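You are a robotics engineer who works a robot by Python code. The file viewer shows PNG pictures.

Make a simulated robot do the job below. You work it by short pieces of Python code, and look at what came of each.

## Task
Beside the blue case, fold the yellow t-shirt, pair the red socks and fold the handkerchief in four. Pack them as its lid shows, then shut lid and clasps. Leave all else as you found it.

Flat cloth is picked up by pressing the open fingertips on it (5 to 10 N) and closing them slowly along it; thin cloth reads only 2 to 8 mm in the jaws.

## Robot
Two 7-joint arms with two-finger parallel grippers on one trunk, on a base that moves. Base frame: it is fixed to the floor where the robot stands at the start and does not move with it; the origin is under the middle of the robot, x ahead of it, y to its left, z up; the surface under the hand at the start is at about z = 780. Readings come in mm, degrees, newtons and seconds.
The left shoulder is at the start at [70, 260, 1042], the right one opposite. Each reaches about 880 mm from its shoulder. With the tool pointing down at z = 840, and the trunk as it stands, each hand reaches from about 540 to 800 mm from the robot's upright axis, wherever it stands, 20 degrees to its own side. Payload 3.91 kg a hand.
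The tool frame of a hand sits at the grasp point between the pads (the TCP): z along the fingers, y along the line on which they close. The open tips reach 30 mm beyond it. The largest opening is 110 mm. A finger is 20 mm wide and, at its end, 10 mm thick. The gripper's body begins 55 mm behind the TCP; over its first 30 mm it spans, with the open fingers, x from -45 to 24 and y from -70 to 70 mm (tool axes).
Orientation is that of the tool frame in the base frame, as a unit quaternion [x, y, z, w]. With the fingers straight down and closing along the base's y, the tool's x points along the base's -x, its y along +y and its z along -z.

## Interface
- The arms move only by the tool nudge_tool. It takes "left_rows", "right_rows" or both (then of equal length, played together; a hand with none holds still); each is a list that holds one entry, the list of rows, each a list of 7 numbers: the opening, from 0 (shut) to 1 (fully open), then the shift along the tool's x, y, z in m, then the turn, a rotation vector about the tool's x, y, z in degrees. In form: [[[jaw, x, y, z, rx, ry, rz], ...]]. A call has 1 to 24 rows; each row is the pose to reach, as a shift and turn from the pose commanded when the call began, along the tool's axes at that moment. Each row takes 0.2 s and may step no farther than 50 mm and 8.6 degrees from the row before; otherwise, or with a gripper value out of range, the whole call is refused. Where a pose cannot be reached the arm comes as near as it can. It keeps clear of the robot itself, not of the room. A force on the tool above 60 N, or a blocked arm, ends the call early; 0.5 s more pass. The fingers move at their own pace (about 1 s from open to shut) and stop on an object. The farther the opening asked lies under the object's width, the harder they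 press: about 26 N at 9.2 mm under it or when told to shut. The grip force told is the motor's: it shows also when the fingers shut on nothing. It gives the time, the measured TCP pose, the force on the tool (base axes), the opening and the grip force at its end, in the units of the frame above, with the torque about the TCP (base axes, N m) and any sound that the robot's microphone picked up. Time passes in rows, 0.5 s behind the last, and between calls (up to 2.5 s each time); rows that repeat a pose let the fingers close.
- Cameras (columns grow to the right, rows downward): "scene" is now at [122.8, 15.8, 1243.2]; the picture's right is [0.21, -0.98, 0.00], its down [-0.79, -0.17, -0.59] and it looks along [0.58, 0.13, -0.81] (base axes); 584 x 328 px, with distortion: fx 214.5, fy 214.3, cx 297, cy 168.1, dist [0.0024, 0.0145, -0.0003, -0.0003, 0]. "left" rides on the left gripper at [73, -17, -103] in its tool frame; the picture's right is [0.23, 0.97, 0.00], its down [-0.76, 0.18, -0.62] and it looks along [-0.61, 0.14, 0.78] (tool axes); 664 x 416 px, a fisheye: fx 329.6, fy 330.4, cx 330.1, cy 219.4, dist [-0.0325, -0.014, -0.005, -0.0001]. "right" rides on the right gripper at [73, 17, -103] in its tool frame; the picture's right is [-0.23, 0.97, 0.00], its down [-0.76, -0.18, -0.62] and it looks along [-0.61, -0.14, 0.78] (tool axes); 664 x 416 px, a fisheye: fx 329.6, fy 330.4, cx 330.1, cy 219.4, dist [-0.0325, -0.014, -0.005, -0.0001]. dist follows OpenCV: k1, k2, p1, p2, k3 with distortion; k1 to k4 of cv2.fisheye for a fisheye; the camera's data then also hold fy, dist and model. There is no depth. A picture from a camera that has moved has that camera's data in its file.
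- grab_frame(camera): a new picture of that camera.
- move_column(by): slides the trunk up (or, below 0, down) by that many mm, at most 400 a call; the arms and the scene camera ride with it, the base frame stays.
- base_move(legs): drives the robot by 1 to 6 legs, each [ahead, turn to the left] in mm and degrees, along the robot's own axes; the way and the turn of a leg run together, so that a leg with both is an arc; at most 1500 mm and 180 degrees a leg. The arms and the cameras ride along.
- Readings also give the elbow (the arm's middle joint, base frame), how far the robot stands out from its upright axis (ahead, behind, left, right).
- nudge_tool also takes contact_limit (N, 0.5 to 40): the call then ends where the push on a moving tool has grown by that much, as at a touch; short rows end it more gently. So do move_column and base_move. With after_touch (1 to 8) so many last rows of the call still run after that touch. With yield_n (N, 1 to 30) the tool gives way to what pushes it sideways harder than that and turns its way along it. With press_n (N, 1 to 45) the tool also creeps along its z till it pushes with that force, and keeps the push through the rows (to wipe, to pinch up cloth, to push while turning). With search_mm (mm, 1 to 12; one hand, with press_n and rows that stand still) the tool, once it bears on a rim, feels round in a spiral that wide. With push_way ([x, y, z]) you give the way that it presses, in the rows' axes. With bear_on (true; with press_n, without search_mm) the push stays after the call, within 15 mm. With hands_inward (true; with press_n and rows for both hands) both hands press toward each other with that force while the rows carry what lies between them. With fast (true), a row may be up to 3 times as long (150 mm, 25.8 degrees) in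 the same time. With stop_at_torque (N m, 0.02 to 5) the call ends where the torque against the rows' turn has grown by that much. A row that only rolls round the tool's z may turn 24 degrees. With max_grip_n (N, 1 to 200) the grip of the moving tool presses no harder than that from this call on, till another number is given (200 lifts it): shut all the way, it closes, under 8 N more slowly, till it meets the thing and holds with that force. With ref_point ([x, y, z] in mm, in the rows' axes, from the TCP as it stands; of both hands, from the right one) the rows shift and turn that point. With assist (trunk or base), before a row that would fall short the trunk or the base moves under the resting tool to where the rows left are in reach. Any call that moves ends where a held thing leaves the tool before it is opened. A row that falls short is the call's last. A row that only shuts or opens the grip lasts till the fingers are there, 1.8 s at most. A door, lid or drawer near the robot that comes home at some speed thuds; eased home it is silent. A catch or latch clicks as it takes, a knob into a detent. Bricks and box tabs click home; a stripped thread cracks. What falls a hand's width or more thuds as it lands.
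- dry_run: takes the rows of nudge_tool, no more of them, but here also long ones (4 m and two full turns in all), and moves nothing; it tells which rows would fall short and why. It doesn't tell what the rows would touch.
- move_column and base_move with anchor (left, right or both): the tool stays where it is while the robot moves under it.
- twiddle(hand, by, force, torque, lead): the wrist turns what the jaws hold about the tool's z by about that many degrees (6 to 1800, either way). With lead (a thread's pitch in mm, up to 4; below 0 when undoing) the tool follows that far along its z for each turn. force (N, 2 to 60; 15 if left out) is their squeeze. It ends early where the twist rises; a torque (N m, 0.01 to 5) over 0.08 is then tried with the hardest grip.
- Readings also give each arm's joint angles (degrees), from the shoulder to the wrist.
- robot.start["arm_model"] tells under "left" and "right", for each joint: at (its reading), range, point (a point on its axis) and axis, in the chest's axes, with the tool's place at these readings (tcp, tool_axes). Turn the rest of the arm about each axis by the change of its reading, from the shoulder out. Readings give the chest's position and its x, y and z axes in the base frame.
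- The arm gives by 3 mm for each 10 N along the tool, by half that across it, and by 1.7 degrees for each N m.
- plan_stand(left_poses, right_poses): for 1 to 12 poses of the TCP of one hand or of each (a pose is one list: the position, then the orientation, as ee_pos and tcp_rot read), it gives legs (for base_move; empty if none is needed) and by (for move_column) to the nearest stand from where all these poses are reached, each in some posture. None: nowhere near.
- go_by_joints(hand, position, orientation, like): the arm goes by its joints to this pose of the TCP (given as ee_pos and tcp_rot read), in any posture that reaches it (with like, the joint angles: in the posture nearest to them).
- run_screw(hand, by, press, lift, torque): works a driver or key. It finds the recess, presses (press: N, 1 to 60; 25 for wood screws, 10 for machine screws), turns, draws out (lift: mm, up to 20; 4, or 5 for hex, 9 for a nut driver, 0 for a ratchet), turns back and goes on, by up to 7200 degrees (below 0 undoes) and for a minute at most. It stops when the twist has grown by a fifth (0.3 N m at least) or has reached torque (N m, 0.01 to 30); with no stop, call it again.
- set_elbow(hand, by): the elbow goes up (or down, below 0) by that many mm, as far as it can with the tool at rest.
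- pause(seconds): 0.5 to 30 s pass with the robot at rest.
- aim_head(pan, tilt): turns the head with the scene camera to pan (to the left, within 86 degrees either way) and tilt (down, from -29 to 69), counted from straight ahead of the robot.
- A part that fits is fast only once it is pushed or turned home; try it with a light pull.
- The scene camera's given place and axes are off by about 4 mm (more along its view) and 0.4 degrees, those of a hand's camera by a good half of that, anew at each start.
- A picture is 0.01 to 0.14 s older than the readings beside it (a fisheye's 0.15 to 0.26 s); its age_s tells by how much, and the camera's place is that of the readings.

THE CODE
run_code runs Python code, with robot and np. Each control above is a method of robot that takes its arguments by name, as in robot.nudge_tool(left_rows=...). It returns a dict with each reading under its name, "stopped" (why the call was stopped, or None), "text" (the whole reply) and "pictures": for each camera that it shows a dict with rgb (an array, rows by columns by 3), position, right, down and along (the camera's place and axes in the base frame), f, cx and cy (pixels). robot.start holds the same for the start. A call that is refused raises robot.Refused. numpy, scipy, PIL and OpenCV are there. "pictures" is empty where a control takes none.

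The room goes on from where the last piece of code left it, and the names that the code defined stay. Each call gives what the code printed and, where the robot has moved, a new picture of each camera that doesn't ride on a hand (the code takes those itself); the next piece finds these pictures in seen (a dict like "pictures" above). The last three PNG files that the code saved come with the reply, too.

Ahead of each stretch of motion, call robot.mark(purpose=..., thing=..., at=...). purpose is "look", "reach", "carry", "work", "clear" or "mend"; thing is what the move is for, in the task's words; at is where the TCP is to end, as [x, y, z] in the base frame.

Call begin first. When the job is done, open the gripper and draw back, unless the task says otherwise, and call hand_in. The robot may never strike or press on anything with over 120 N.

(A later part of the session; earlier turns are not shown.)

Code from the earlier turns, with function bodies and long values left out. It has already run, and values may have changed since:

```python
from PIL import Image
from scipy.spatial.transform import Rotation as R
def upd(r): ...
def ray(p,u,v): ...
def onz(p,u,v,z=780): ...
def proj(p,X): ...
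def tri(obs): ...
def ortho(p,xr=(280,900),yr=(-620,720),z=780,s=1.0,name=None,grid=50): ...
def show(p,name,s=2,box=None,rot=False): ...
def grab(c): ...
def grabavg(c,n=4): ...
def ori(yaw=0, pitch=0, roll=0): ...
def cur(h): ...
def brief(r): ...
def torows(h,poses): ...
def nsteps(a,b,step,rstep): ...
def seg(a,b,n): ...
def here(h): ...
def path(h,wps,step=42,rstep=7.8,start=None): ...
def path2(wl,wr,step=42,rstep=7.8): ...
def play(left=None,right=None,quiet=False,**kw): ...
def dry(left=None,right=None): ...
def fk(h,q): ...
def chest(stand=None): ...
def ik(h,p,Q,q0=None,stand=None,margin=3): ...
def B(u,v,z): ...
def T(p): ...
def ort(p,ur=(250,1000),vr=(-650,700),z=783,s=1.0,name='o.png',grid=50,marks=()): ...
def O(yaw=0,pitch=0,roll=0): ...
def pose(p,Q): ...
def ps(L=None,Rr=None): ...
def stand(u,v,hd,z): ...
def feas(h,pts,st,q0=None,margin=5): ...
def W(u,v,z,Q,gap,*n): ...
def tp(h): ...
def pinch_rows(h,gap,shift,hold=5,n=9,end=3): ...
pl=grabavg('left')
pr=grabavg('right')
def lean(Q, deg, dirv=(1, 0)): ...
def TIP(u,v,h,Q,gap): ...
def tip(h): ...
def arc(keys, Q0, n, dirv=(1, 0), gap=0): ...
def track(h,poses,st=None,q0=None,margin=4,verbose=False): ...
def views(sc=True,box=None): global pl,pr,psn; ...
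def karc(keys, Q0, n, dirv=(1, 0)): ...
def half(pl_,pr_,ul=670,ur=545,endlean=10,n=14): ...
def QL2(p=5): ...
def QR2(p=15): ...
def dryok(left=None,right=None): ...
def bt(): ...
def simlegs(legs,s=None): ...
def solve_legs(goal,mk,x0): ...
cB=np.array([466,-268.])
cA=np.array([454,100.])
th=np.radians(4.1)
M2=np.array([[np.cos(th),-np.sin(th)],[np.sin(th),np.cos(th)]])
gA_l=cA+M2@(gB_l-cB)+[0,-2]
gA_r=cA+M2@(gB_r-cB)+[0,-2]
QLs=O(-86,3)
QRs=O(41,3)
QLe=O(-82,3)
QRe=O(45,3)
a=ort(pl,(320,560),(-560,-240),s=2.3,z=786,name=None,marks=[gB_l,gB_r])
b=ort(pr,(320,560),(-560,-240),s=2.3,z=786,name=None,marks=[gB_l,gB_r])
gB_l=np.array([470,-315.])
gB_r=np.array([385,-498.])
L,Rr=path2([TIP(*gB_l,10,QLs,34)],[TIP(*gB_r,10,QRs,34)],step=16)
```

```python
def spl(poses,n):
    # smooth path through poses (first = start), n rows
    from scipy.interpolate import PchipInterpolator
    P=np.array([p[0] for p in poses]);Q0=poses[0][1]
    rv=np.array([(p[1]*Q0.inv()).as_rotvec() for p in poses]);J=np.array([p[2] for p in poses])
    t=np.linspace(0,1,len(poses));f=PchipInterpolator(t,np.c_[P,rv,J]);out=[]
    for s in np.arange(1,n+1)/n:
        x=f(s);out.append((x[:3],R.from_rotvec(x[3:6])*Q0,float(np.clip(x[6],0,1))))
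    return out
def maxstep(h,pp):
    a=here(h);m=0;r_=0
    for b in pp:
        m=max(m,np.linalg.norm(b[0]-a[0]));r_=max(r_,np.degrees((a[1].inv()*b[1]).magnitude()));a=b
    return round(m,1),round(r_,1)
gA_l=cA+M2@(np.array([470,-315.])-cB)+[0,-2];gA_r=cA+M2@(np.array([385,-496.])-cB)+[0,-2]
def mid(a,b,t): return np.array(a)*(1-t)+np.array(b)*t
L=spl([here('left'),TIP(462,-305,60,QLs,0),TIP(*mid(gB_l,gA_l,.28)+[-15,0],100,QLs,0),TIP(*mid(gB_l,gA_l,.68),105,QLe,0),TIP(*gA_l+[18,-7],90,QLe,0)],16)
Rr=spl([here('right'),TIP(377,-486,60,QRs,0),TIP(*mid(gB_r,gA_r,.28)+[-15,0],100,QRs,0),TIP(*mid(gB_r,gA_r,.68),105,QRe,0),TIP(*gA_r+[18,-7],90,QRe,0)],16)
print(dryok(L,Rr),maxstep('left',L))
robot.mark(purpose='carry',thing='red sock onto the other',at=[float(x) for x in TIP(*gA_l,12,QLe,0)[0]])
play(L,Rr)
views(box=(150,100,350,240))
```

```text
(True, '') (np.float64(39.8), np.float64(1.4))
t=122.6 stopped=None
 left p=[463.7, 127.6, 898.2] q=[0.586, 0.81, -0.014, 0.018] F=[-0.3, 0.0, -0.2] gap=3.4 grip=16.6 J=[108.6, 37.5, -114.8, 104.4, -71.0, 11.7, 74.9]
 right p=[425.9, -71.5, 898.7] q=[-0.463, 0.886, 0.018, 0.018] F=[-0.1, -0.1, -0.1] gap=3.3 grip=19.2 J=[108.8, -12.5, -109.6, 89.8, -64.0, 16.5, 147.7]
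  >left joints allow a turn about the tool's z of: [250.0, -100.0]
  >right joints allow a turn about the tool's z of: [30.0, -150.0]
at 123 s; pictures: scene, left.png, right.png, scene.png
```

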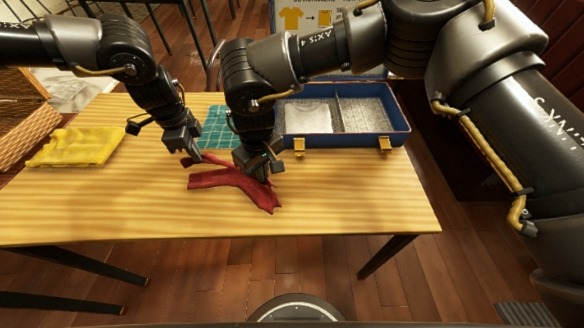

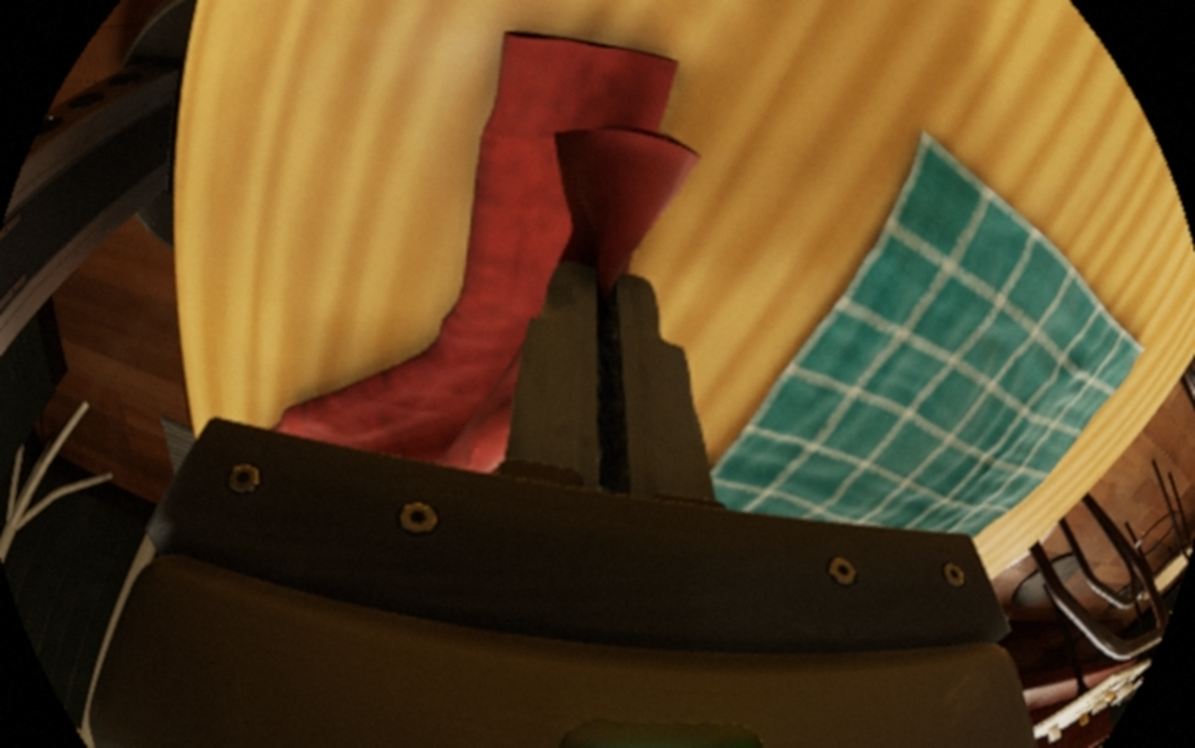

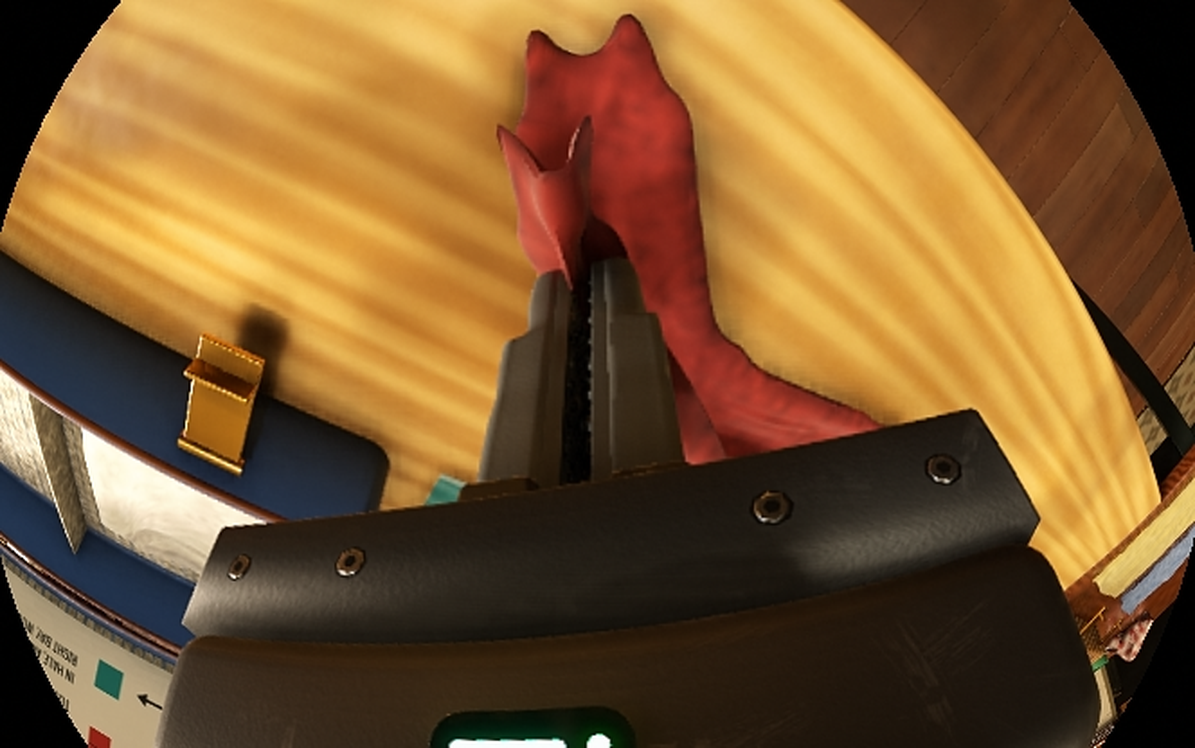

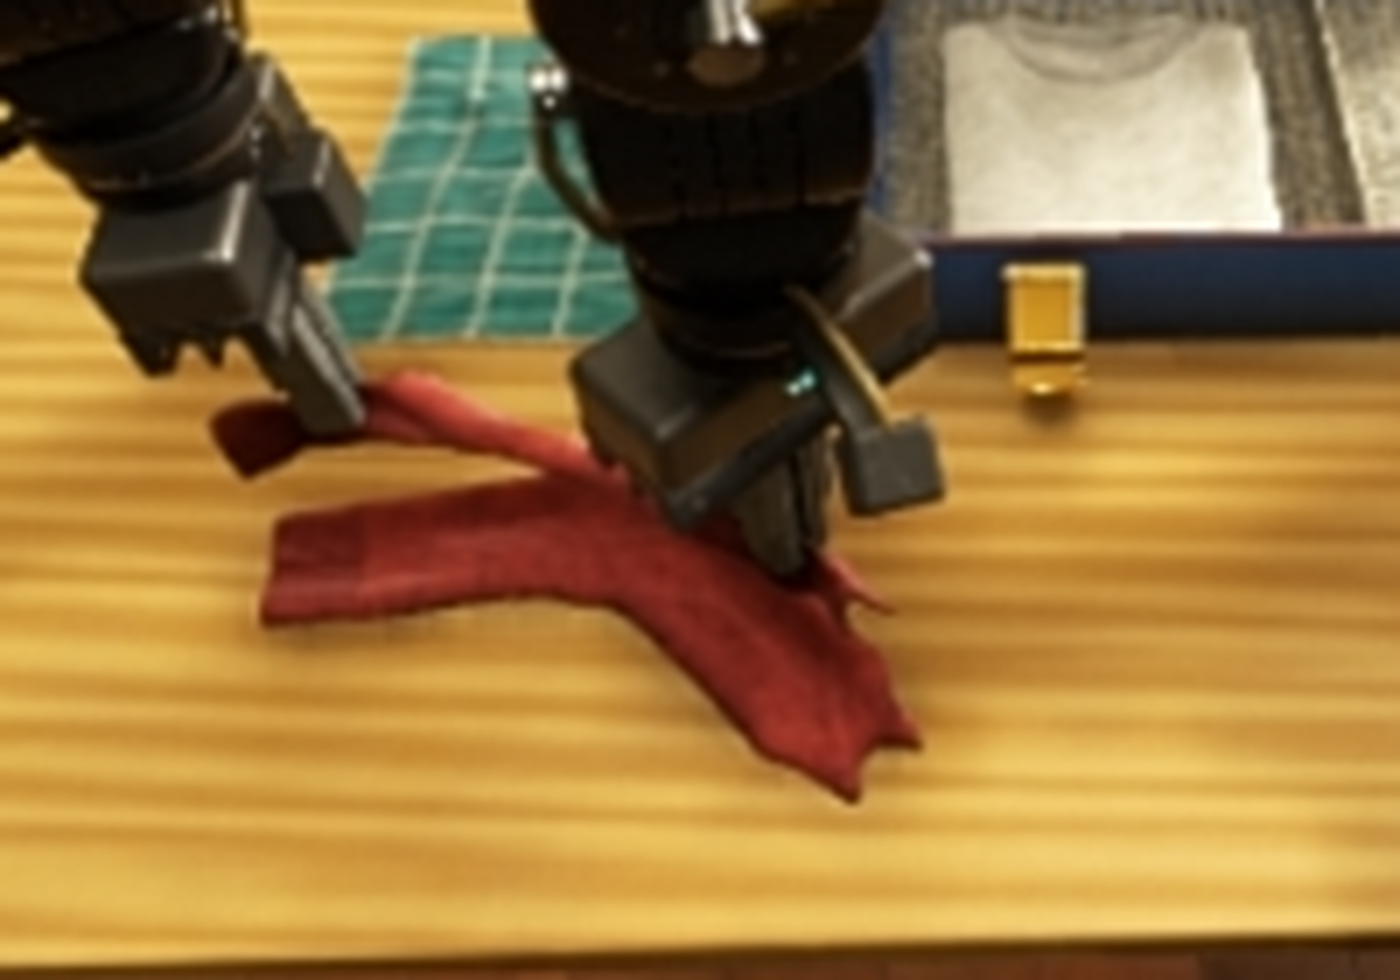

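```python
a=ort(pl,(320,560),(-200,120),s=2.3,z=786,name=None,marks=[gA_l,gA_r]);b=ort(pr,(320,560),(-200,120),s=2.3,z=786,name=None,marks=[gA_l,gA_r])
Image.fromarray(np.hstack([a,b])).save('a.png')
cu=(T(onz(pl,506/1.8,33/1.8,786))+T(onz(pl,678/1.8,62/1.8,786)))/2;to=(T(onz(pr,535/1.8,31/1.8,786))+T(onz(pr,628/1.8,15/1.8,786)))/2
print('A cuff',cu,'A toe',to)
# B's cuff centre (466.5,-267.5), toe centre (345.5,-533.5)
gA_l=cu[:2]+M2@(np.array([470,-315.])-[466.5,-267.5]);gA_r=to[:2]+M2@(np.array([385,-496.])-[345.5,-533.5]);print(gA_l,gA_r,np.linalg.norm(gA_l-gA_r),np.hypot(85,181))
off=[([36,-13],76),([22,-8],48),([6,-2],24),([0,0],11)]
L=spl([here('left')]+[TIP(*(gA_l+o),h,QLe,0) for o,h in off],11);Rr=spl([here('right')]+[TIP(*(gA_r+o),h,QRe,0) for o,h in off],11)
play(L,Rr)
views(box=(150,100,350,240))
```

```text
A cuff [457.1  95.3 786. ] A toe [ 354.6 -178.7  786. ]
[464.   48.2] [ 391.3 -138.5] 200.30839070660852 199.96499693696396
t=125.4 stopped=None
 left p=[448.3, 130.1, 822.2] q=[0.586, 0.81, -0.018, 0.022] F=[0.1, 0.0, 0.0] gap=3.4 grip=16.3 J=[100.4, 38.7, -117.4, 105.2, -64.8, 3.5, 74.4]
 right p=[409.0, -70.1, 822.3] q=[-0.463, 0.886, 0.01, 0.025] F=[-0.2, -0.1, -0.2] gap=3.3 grip=19.2 J=[100.9, -15.4, -114.7, 89.9, -61.1, 7.7, 149.7]
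  >left joints allow a turn about the tool's z of: [250.0, -100.0]
  >right joints allow a turn about the tool's z of: [30.0, -120.0]
at 125 s; pictures: scene, left.png, right.png, scene.png
```

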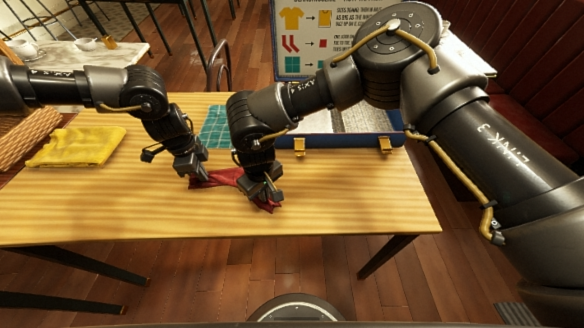

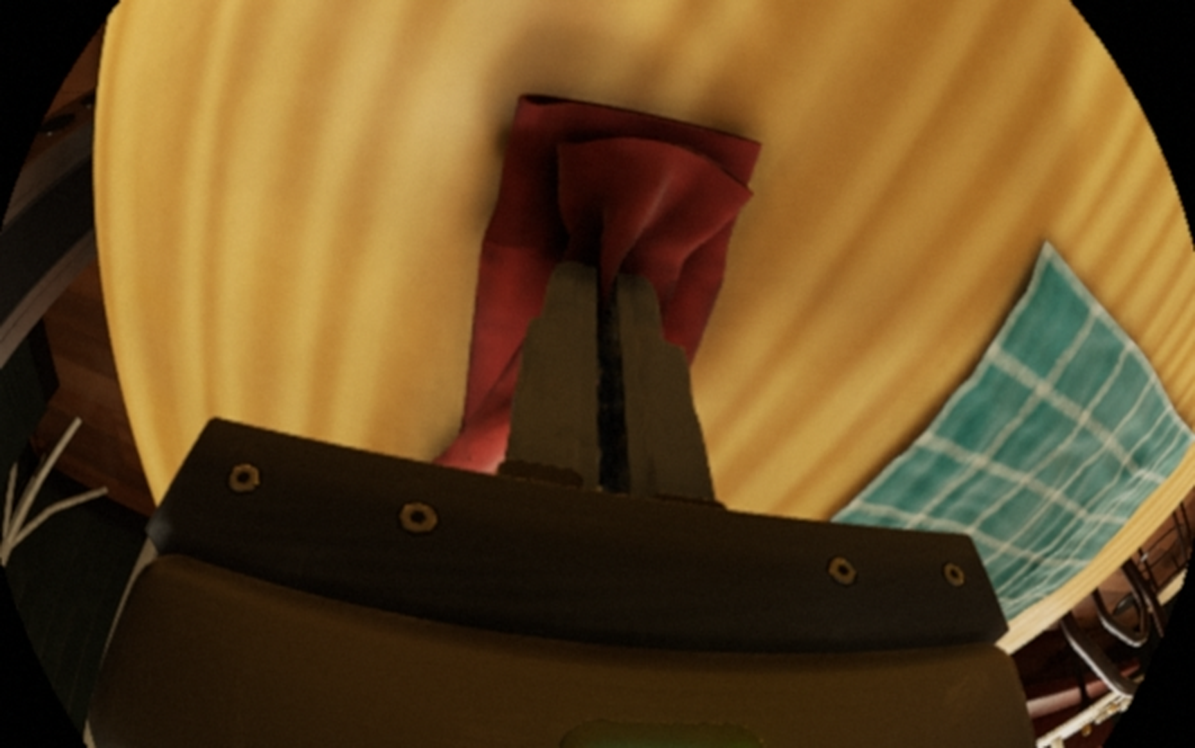

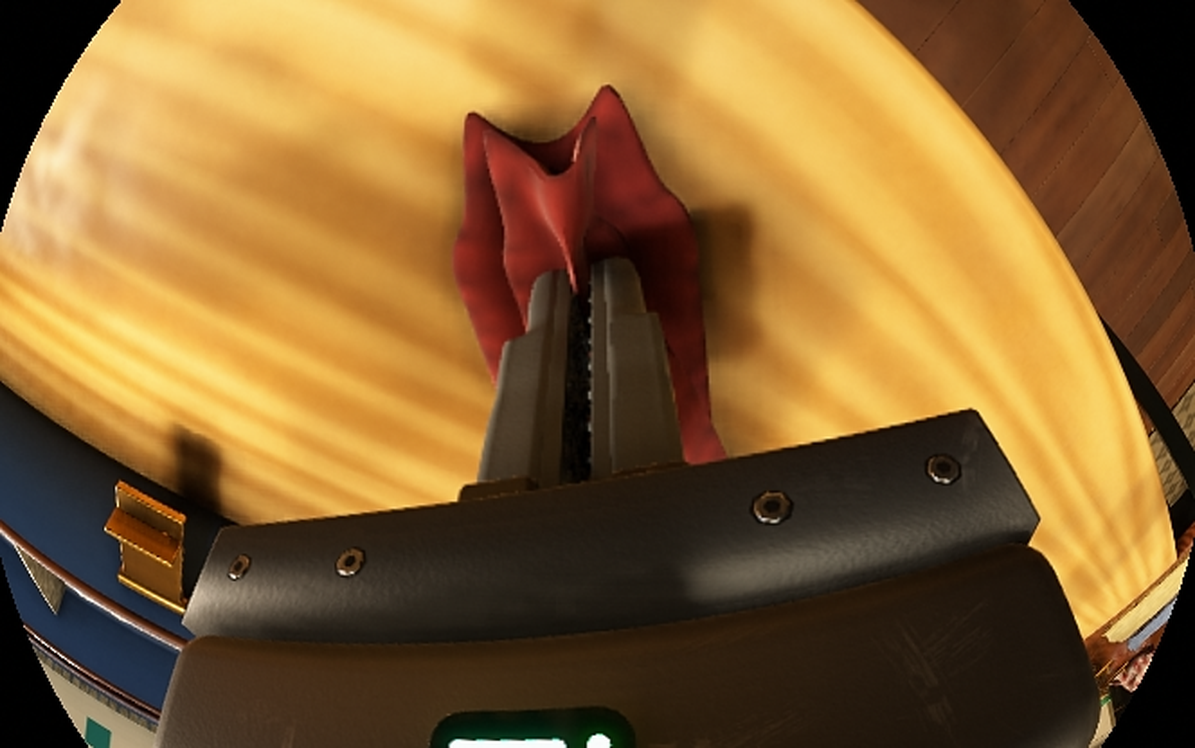

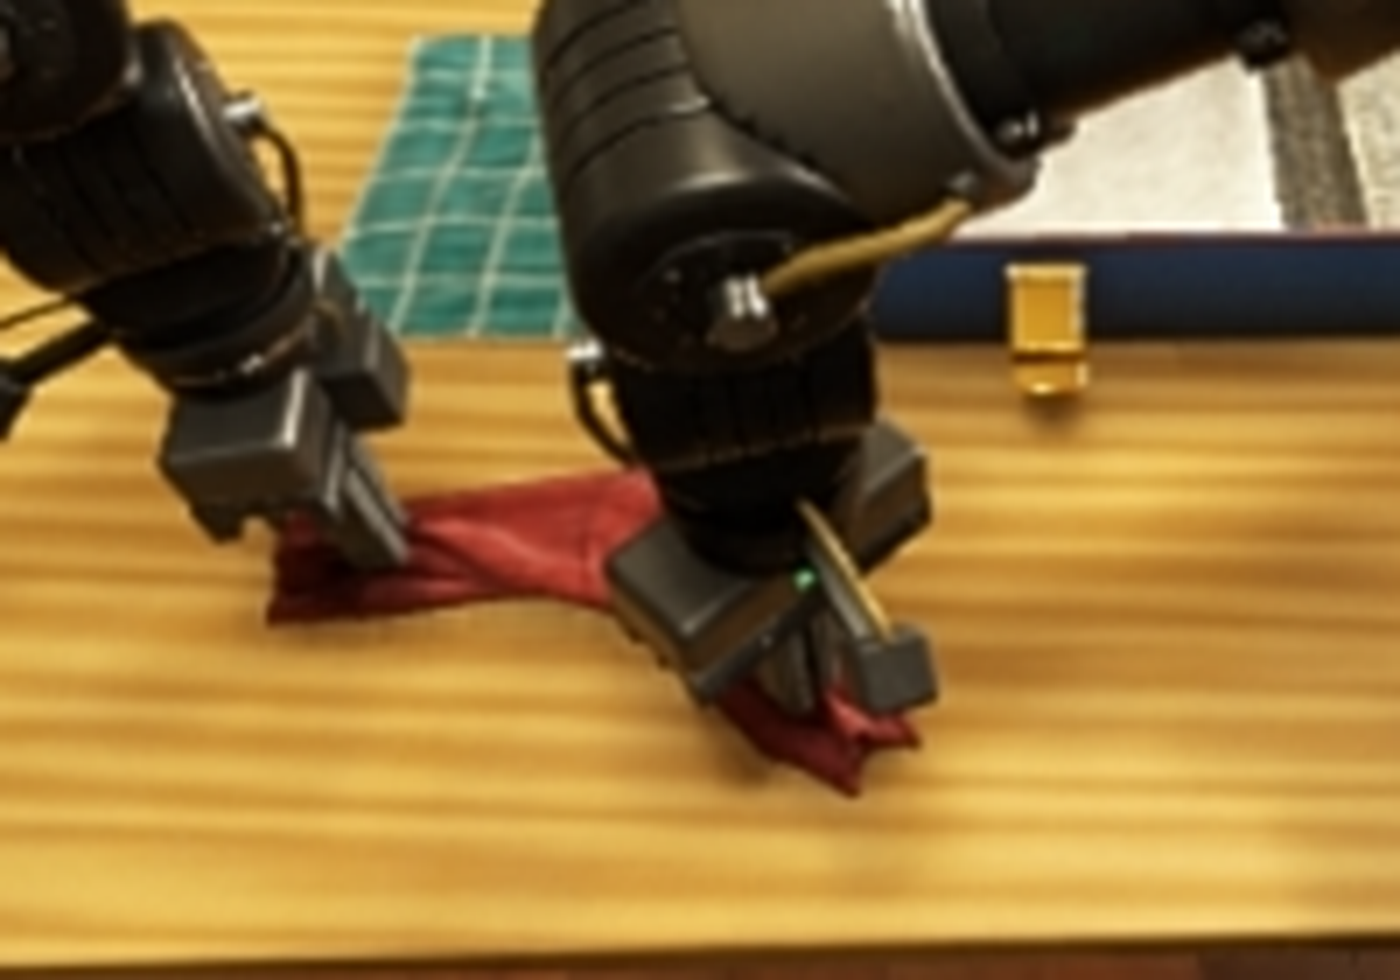

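```python
toe=np.array([355,-179.]);d1=np.array([-0.69,-0.724])
g1=toe-d1*37
QT=O(-46.4)
L=spl([here('left'),TIP(*gA_l,7,QLe,6),TIP(*gA_l,7,QLe,40),TIP(*gA_l,25,QLe,42),TIP(455,20,70,O(-75,2),38),TIP(420,-80,85,O(-58),34),TIP(*g1,55,QT,34)],21)
Rr=spl([here('right'),TIP(*gA_r,7,QRe,6),TIP(*gA_r,7,QRe,40),TIP(*gA_r+[0,-5],35,QRe,42),TIP(400,-240,110,O(55),42),TIP(420,-360,150,O(70),42),TIP(440,-430,160,O(80),42)],21)
print(dryok(L,Rr),maxstep('left',L),maxstep('right',Rr))
robot.mark(purpose='clear',thing='red socks',at=[float(x) for x in Rr[-1][0]])
play(L[:10],Rr[:10],quiet=True)
robot.mark(purpose='reach',thing='toes of the red socks',at=[float(x) for x in L[-1][0]])
play(L[10:],Rr[10:])
views(box=(150,100,350,240))
a=ort(pl,(320,560),(-200,120),s=2.3,z=789,name=None,marks=[g1]);b=ort(psn,(320,560),(-200,120),s=2.3,z=789,name=None,marks=[g1])
Image.fromarray(np.hstack([a,b])).save('right.png')
```

```text
(True, '') (np.float64(35.4), np.float64(5.5)) (np.float64(42.3), np.float64(4.7))
t=140.7 stopped=None
 left p=[400.2, -83.6, 866.6] q=[0.312, 0.95, -0.002, 0.002] F=[-0.3, 0.1, -0.1] gap=34.0 grip=0.0 J=[103.0, 10.8, -108.4, 116.6, -69.9, 4.3, 149.0]
 right p=[507.3, -347.2, 971.0] q=[-0.706, 0.708, 0.003, -0.001] F=[-0.4, -0.4, 0.0] gap=42.8 grip=0.1 J=[122.0, 25.8, -119.2, 112.0, -66.0, 21.6, 92.7]
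  >left joints allow a turn about the tool's z of: [320.0, -20.0]
  >right joints allow a turn about the tool's z of: [80.0, -270.0]
at 141 s; pictures: scene, left.png, scene.png, right.png
```

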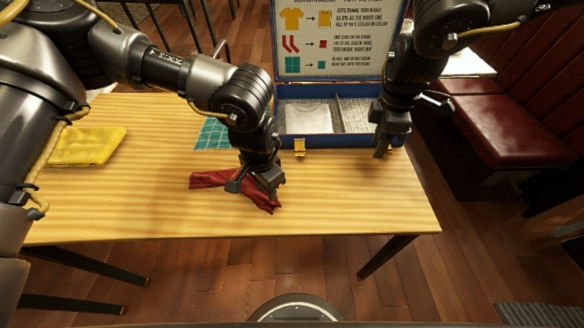

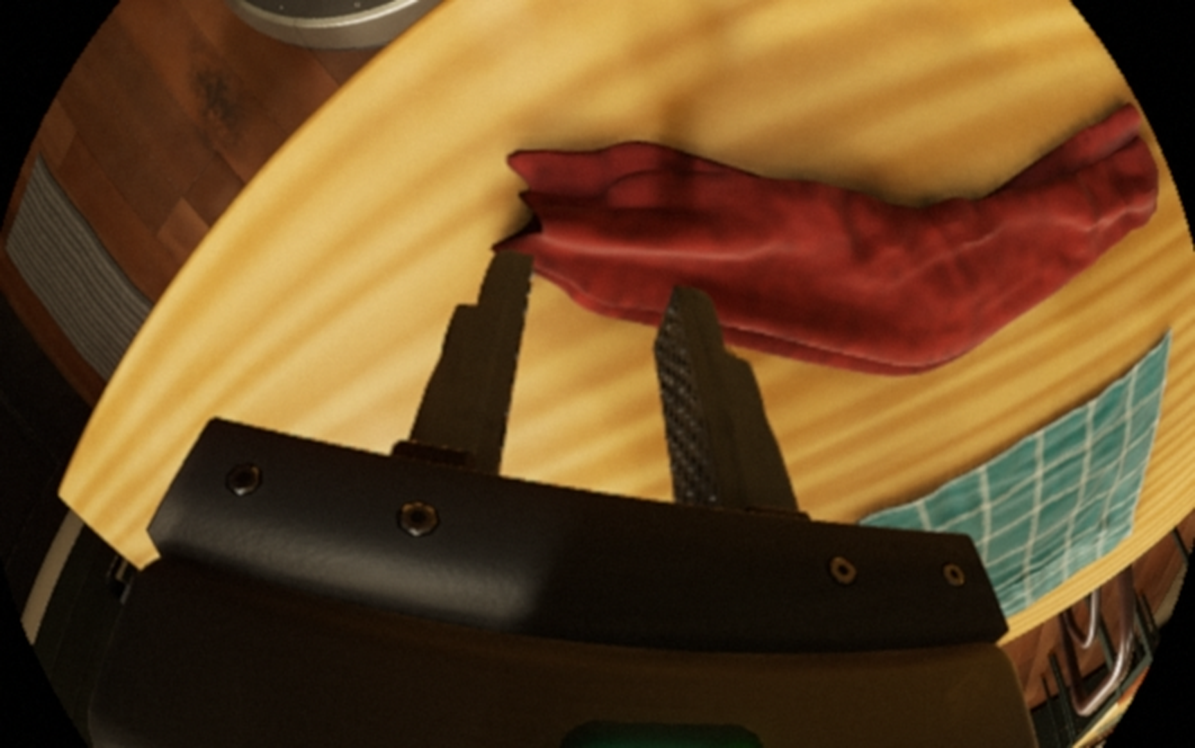

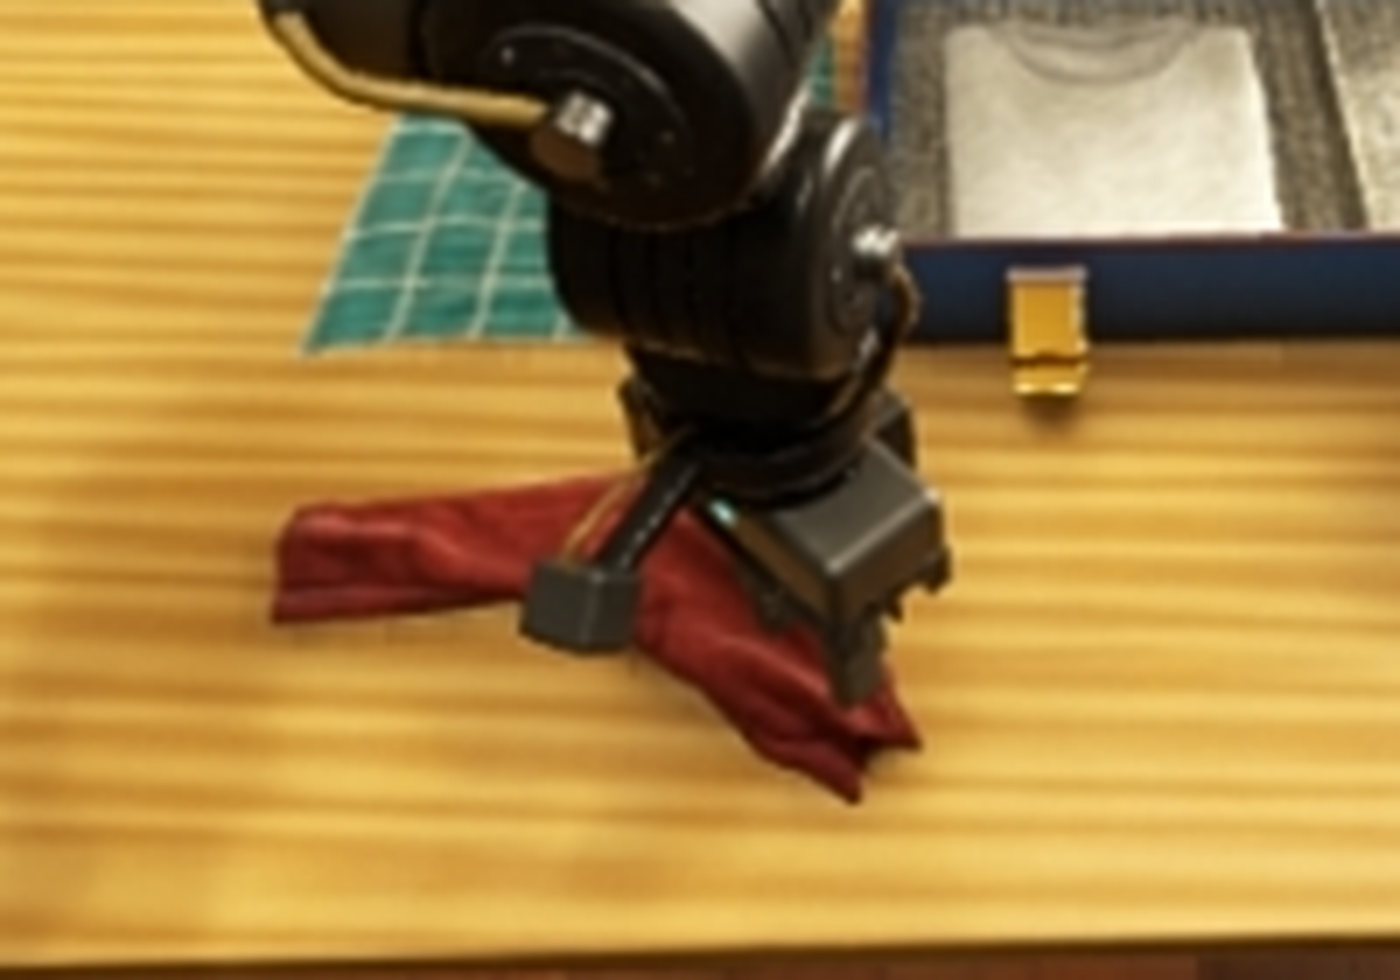

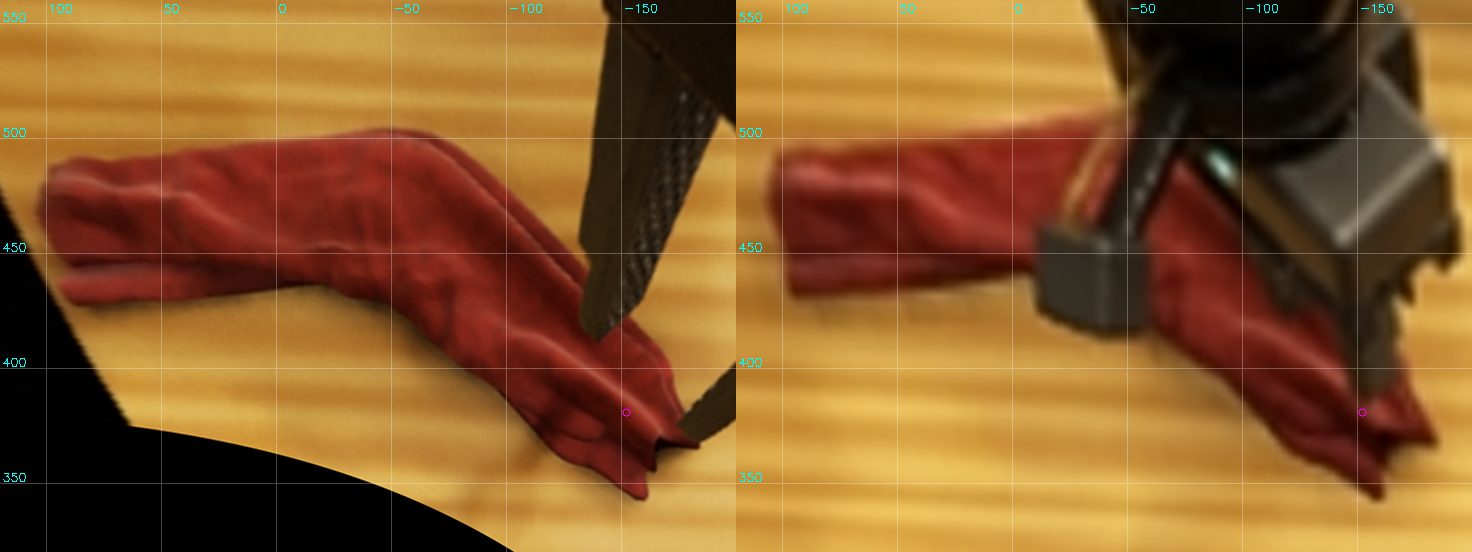

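```python
toe=np.array([355,-173.]);d1=np.array([-0.70,-0.715]);g1=toe-d1*40;QT=O(-45.6)
L=path('left',[TIP(*g1,11,QT,36)],step=16)
play(L,quiet=True)
robot.mark(purpose='work',thing='pinch up the toes of the red socks',at=[float(x) for x in B(*(g1-d1*12),814)])
r=play(pinch_rows('left',36,tuple(-d1*12),hold=7,n=8),press_n=8)
print(tip('left'))
views(box=(150,100,350,240))
F1=toe-d1*102;d2=np.array([0.42,0.907]);s0=tip('left')[:2]
def foldkeys(s0,F,d2,endd,hmax,hend,leanmax,yaw):
    e=F+d2*endd
    return [(*s0,4,0,0),(*mid(s0,F,.15),hmax*.42,0,0),(*mid(s0,F,.55),hmax*.8,leanmax*.15,yaw*.2),(*F,hmax,leanmax*.4,yaw*.5),(*mid(F,e,.7),hmax*.92,leanmax*.68,yaw*.8),(*mid(F,e,1.03),(hmax+hend)*.5,leanmax*.9,yaw),(*e,hend,leanmax,yaw)]
for yw in (19,10):
    L=arc(foldkeys(s0,F1,d2,30,64,27,40,yw),QT,15,tuple(d2));print(yw,dryok(L),maxstep('left',L),track('left',L)[1])
```

```text
t=146.0 stopped=None
 left p=[408.6, -67.4, 814.1] q=[0.309, 0.951, 0.001, 0.001] F=[-1.6, -2.0, 8.1] gap=5.8 grip=16.8 J=[97.8, 11.9, -113.1, 112.7, -67.3, -1.2, 144.1]
 right p=[506.6, -347.9, 971.3] q=[-0.705, 0.709, 0.003, -0.001] F=[-0.3, -0.3, -0.1] gap=42.8 grip=0.1 J=[122.3, 25.7, -119.1, 112.0, -66.1, 21.9, 92.8]
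  >left joints allow a turn about the tool's z of: [320.0, -30.0]
[ 390.8 -137.3    3.1]
19 (True, '') (np.float64(14.1), np.float64(5.1)) [  88.6   40.  -106.3   95.3  -50.2   31.1  125.3]
10 (True, '') (np.float64(14.1), np.float64(4.7)) [  89.1   40.  -107.2   95.4  -49.4   31.3  116.6]
at 146 s; pictures: scene, left.png, right.png, scene.png
```

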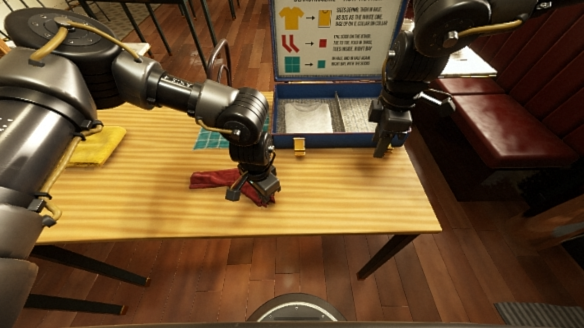

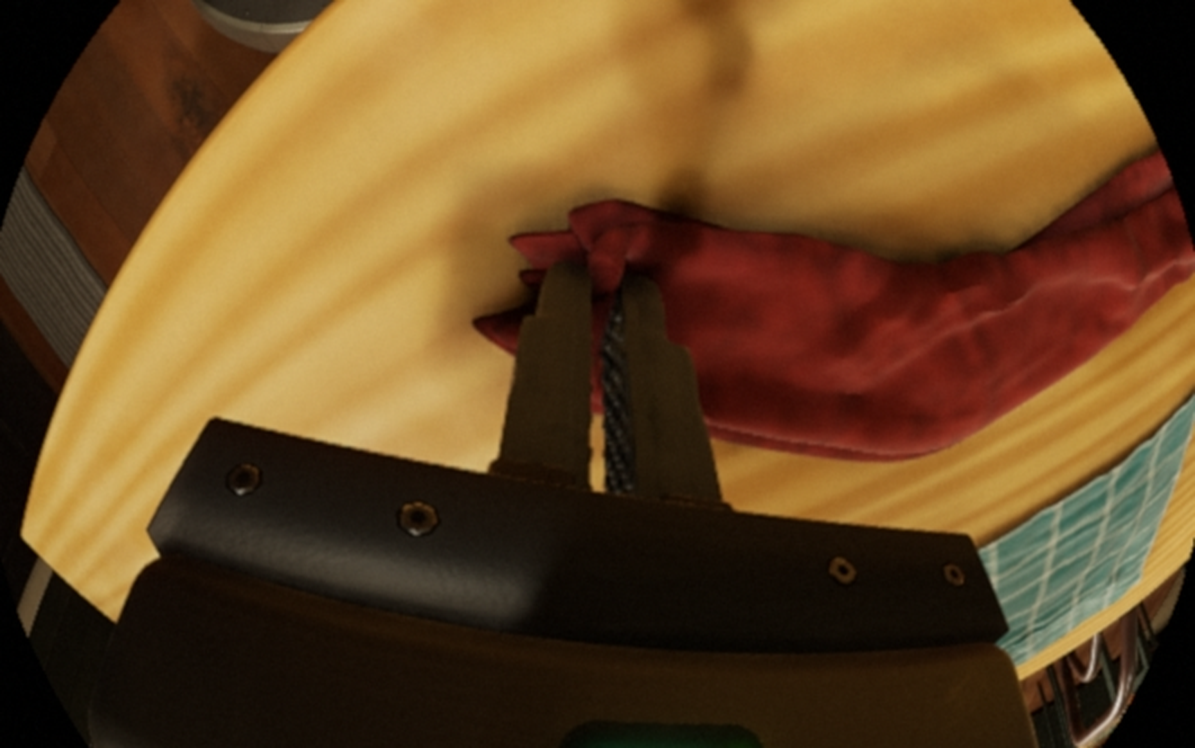

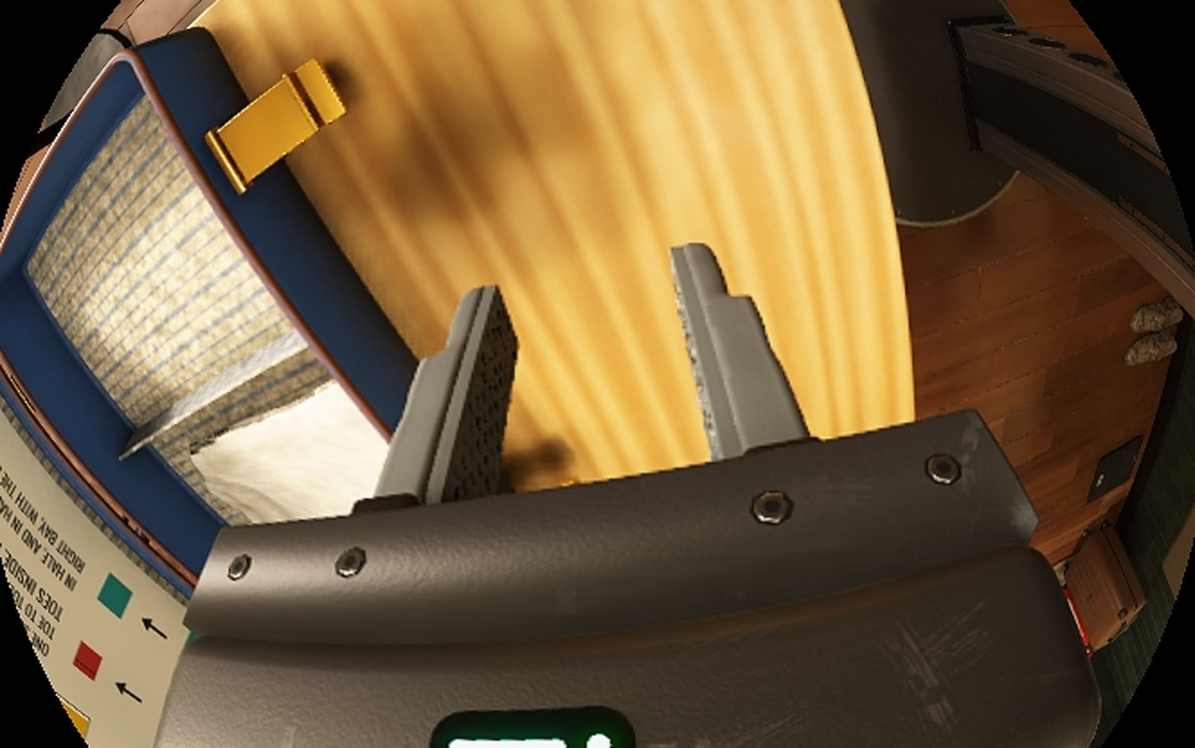

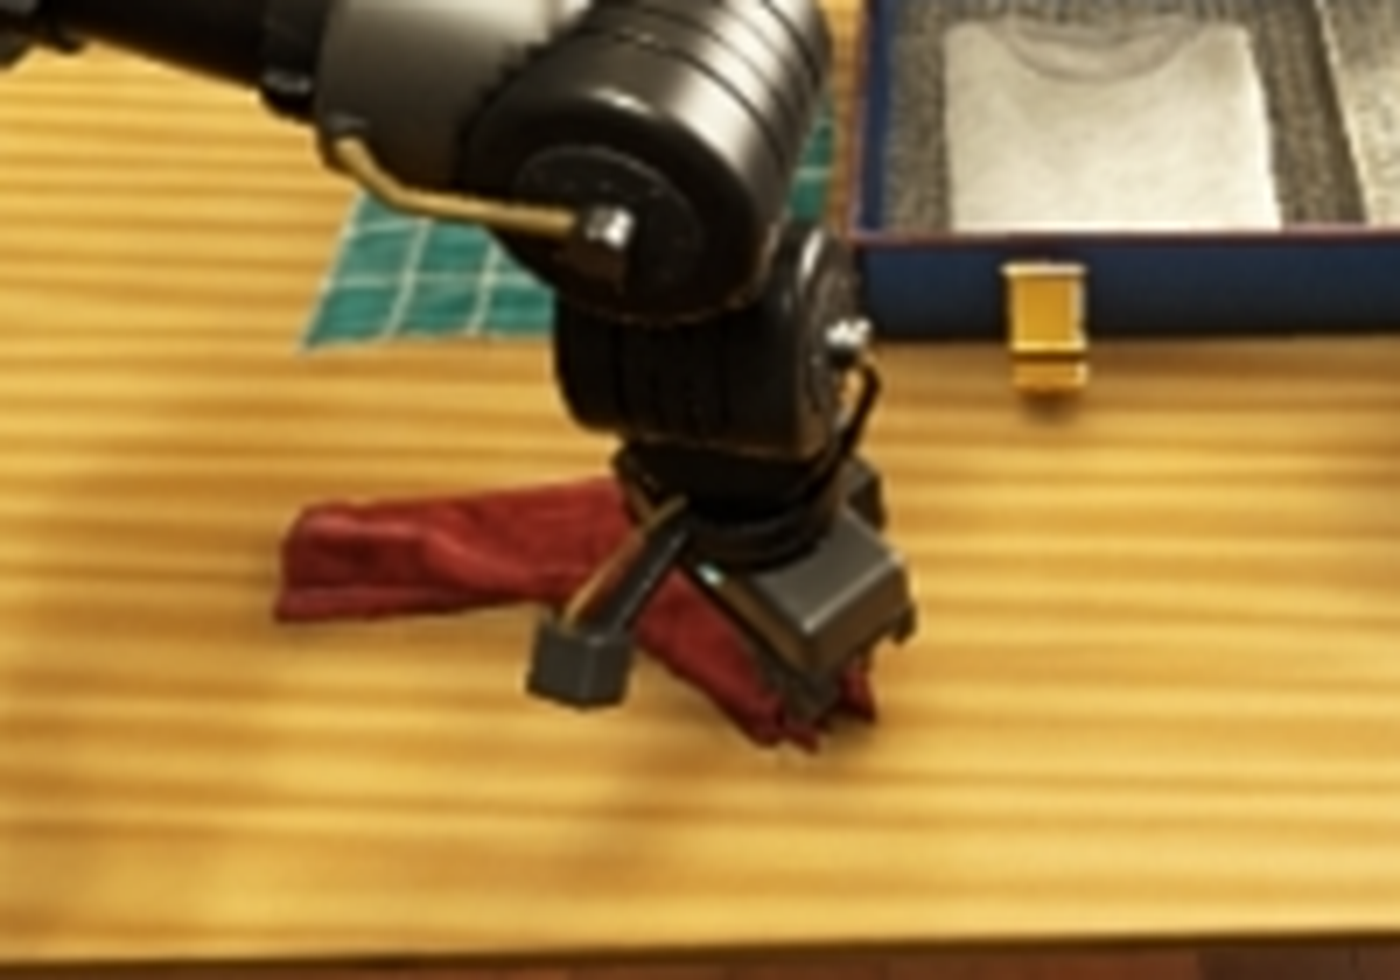

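```python
F1=toe-d1*100
L=arc(foldkeys(s0,F1,d2,34,58,27,42,19),QT,15,tuple(d2))
robot.mark(purpose='work',thing='fold the toes of the red socks in',at=[float(x) for x in L[-1][0]])
play(L);print(tip('left'))
views(box=(150,100,350,240))
a=ort(pl,(320,560),(-200,120),s=2.3,z=789,name=None,marks=[F1]);b=ort(psn,(320,560),(-200,120),s=2.3,z=789,name=None,marks=[F1])
Image.fromarray(np.hstack([a,b])).save('right.png')
```

```text
t=149.6 stopped=None
 left p=[450.0, 27.6, 826.5] q=[0.132, 0.925, -0.355, -0.04] F=[0.4, 0.2, -0.3] gap=5.4 grip=16.0 J=[87.4, 40.9, -105.8, 94.2, -49.7, 32.6, 124.2]
 right p=[507.4, -347.3, 970.6] q=[-0.705, 0.709, 0.003, -0.001] F=[-0.1, -0.2, 0.0] gap=42.8 grip=0.0 J=[122.3, 25.7, -119.0, 111.9, -66.1, 22.0, 92.7]
  >left joints allow a turn about the tool's z of: [310.0, -50.0]
[439.6 -69.2  23.2]
at 150 s; pictures: scene, left.png, scene.png, right.png
```

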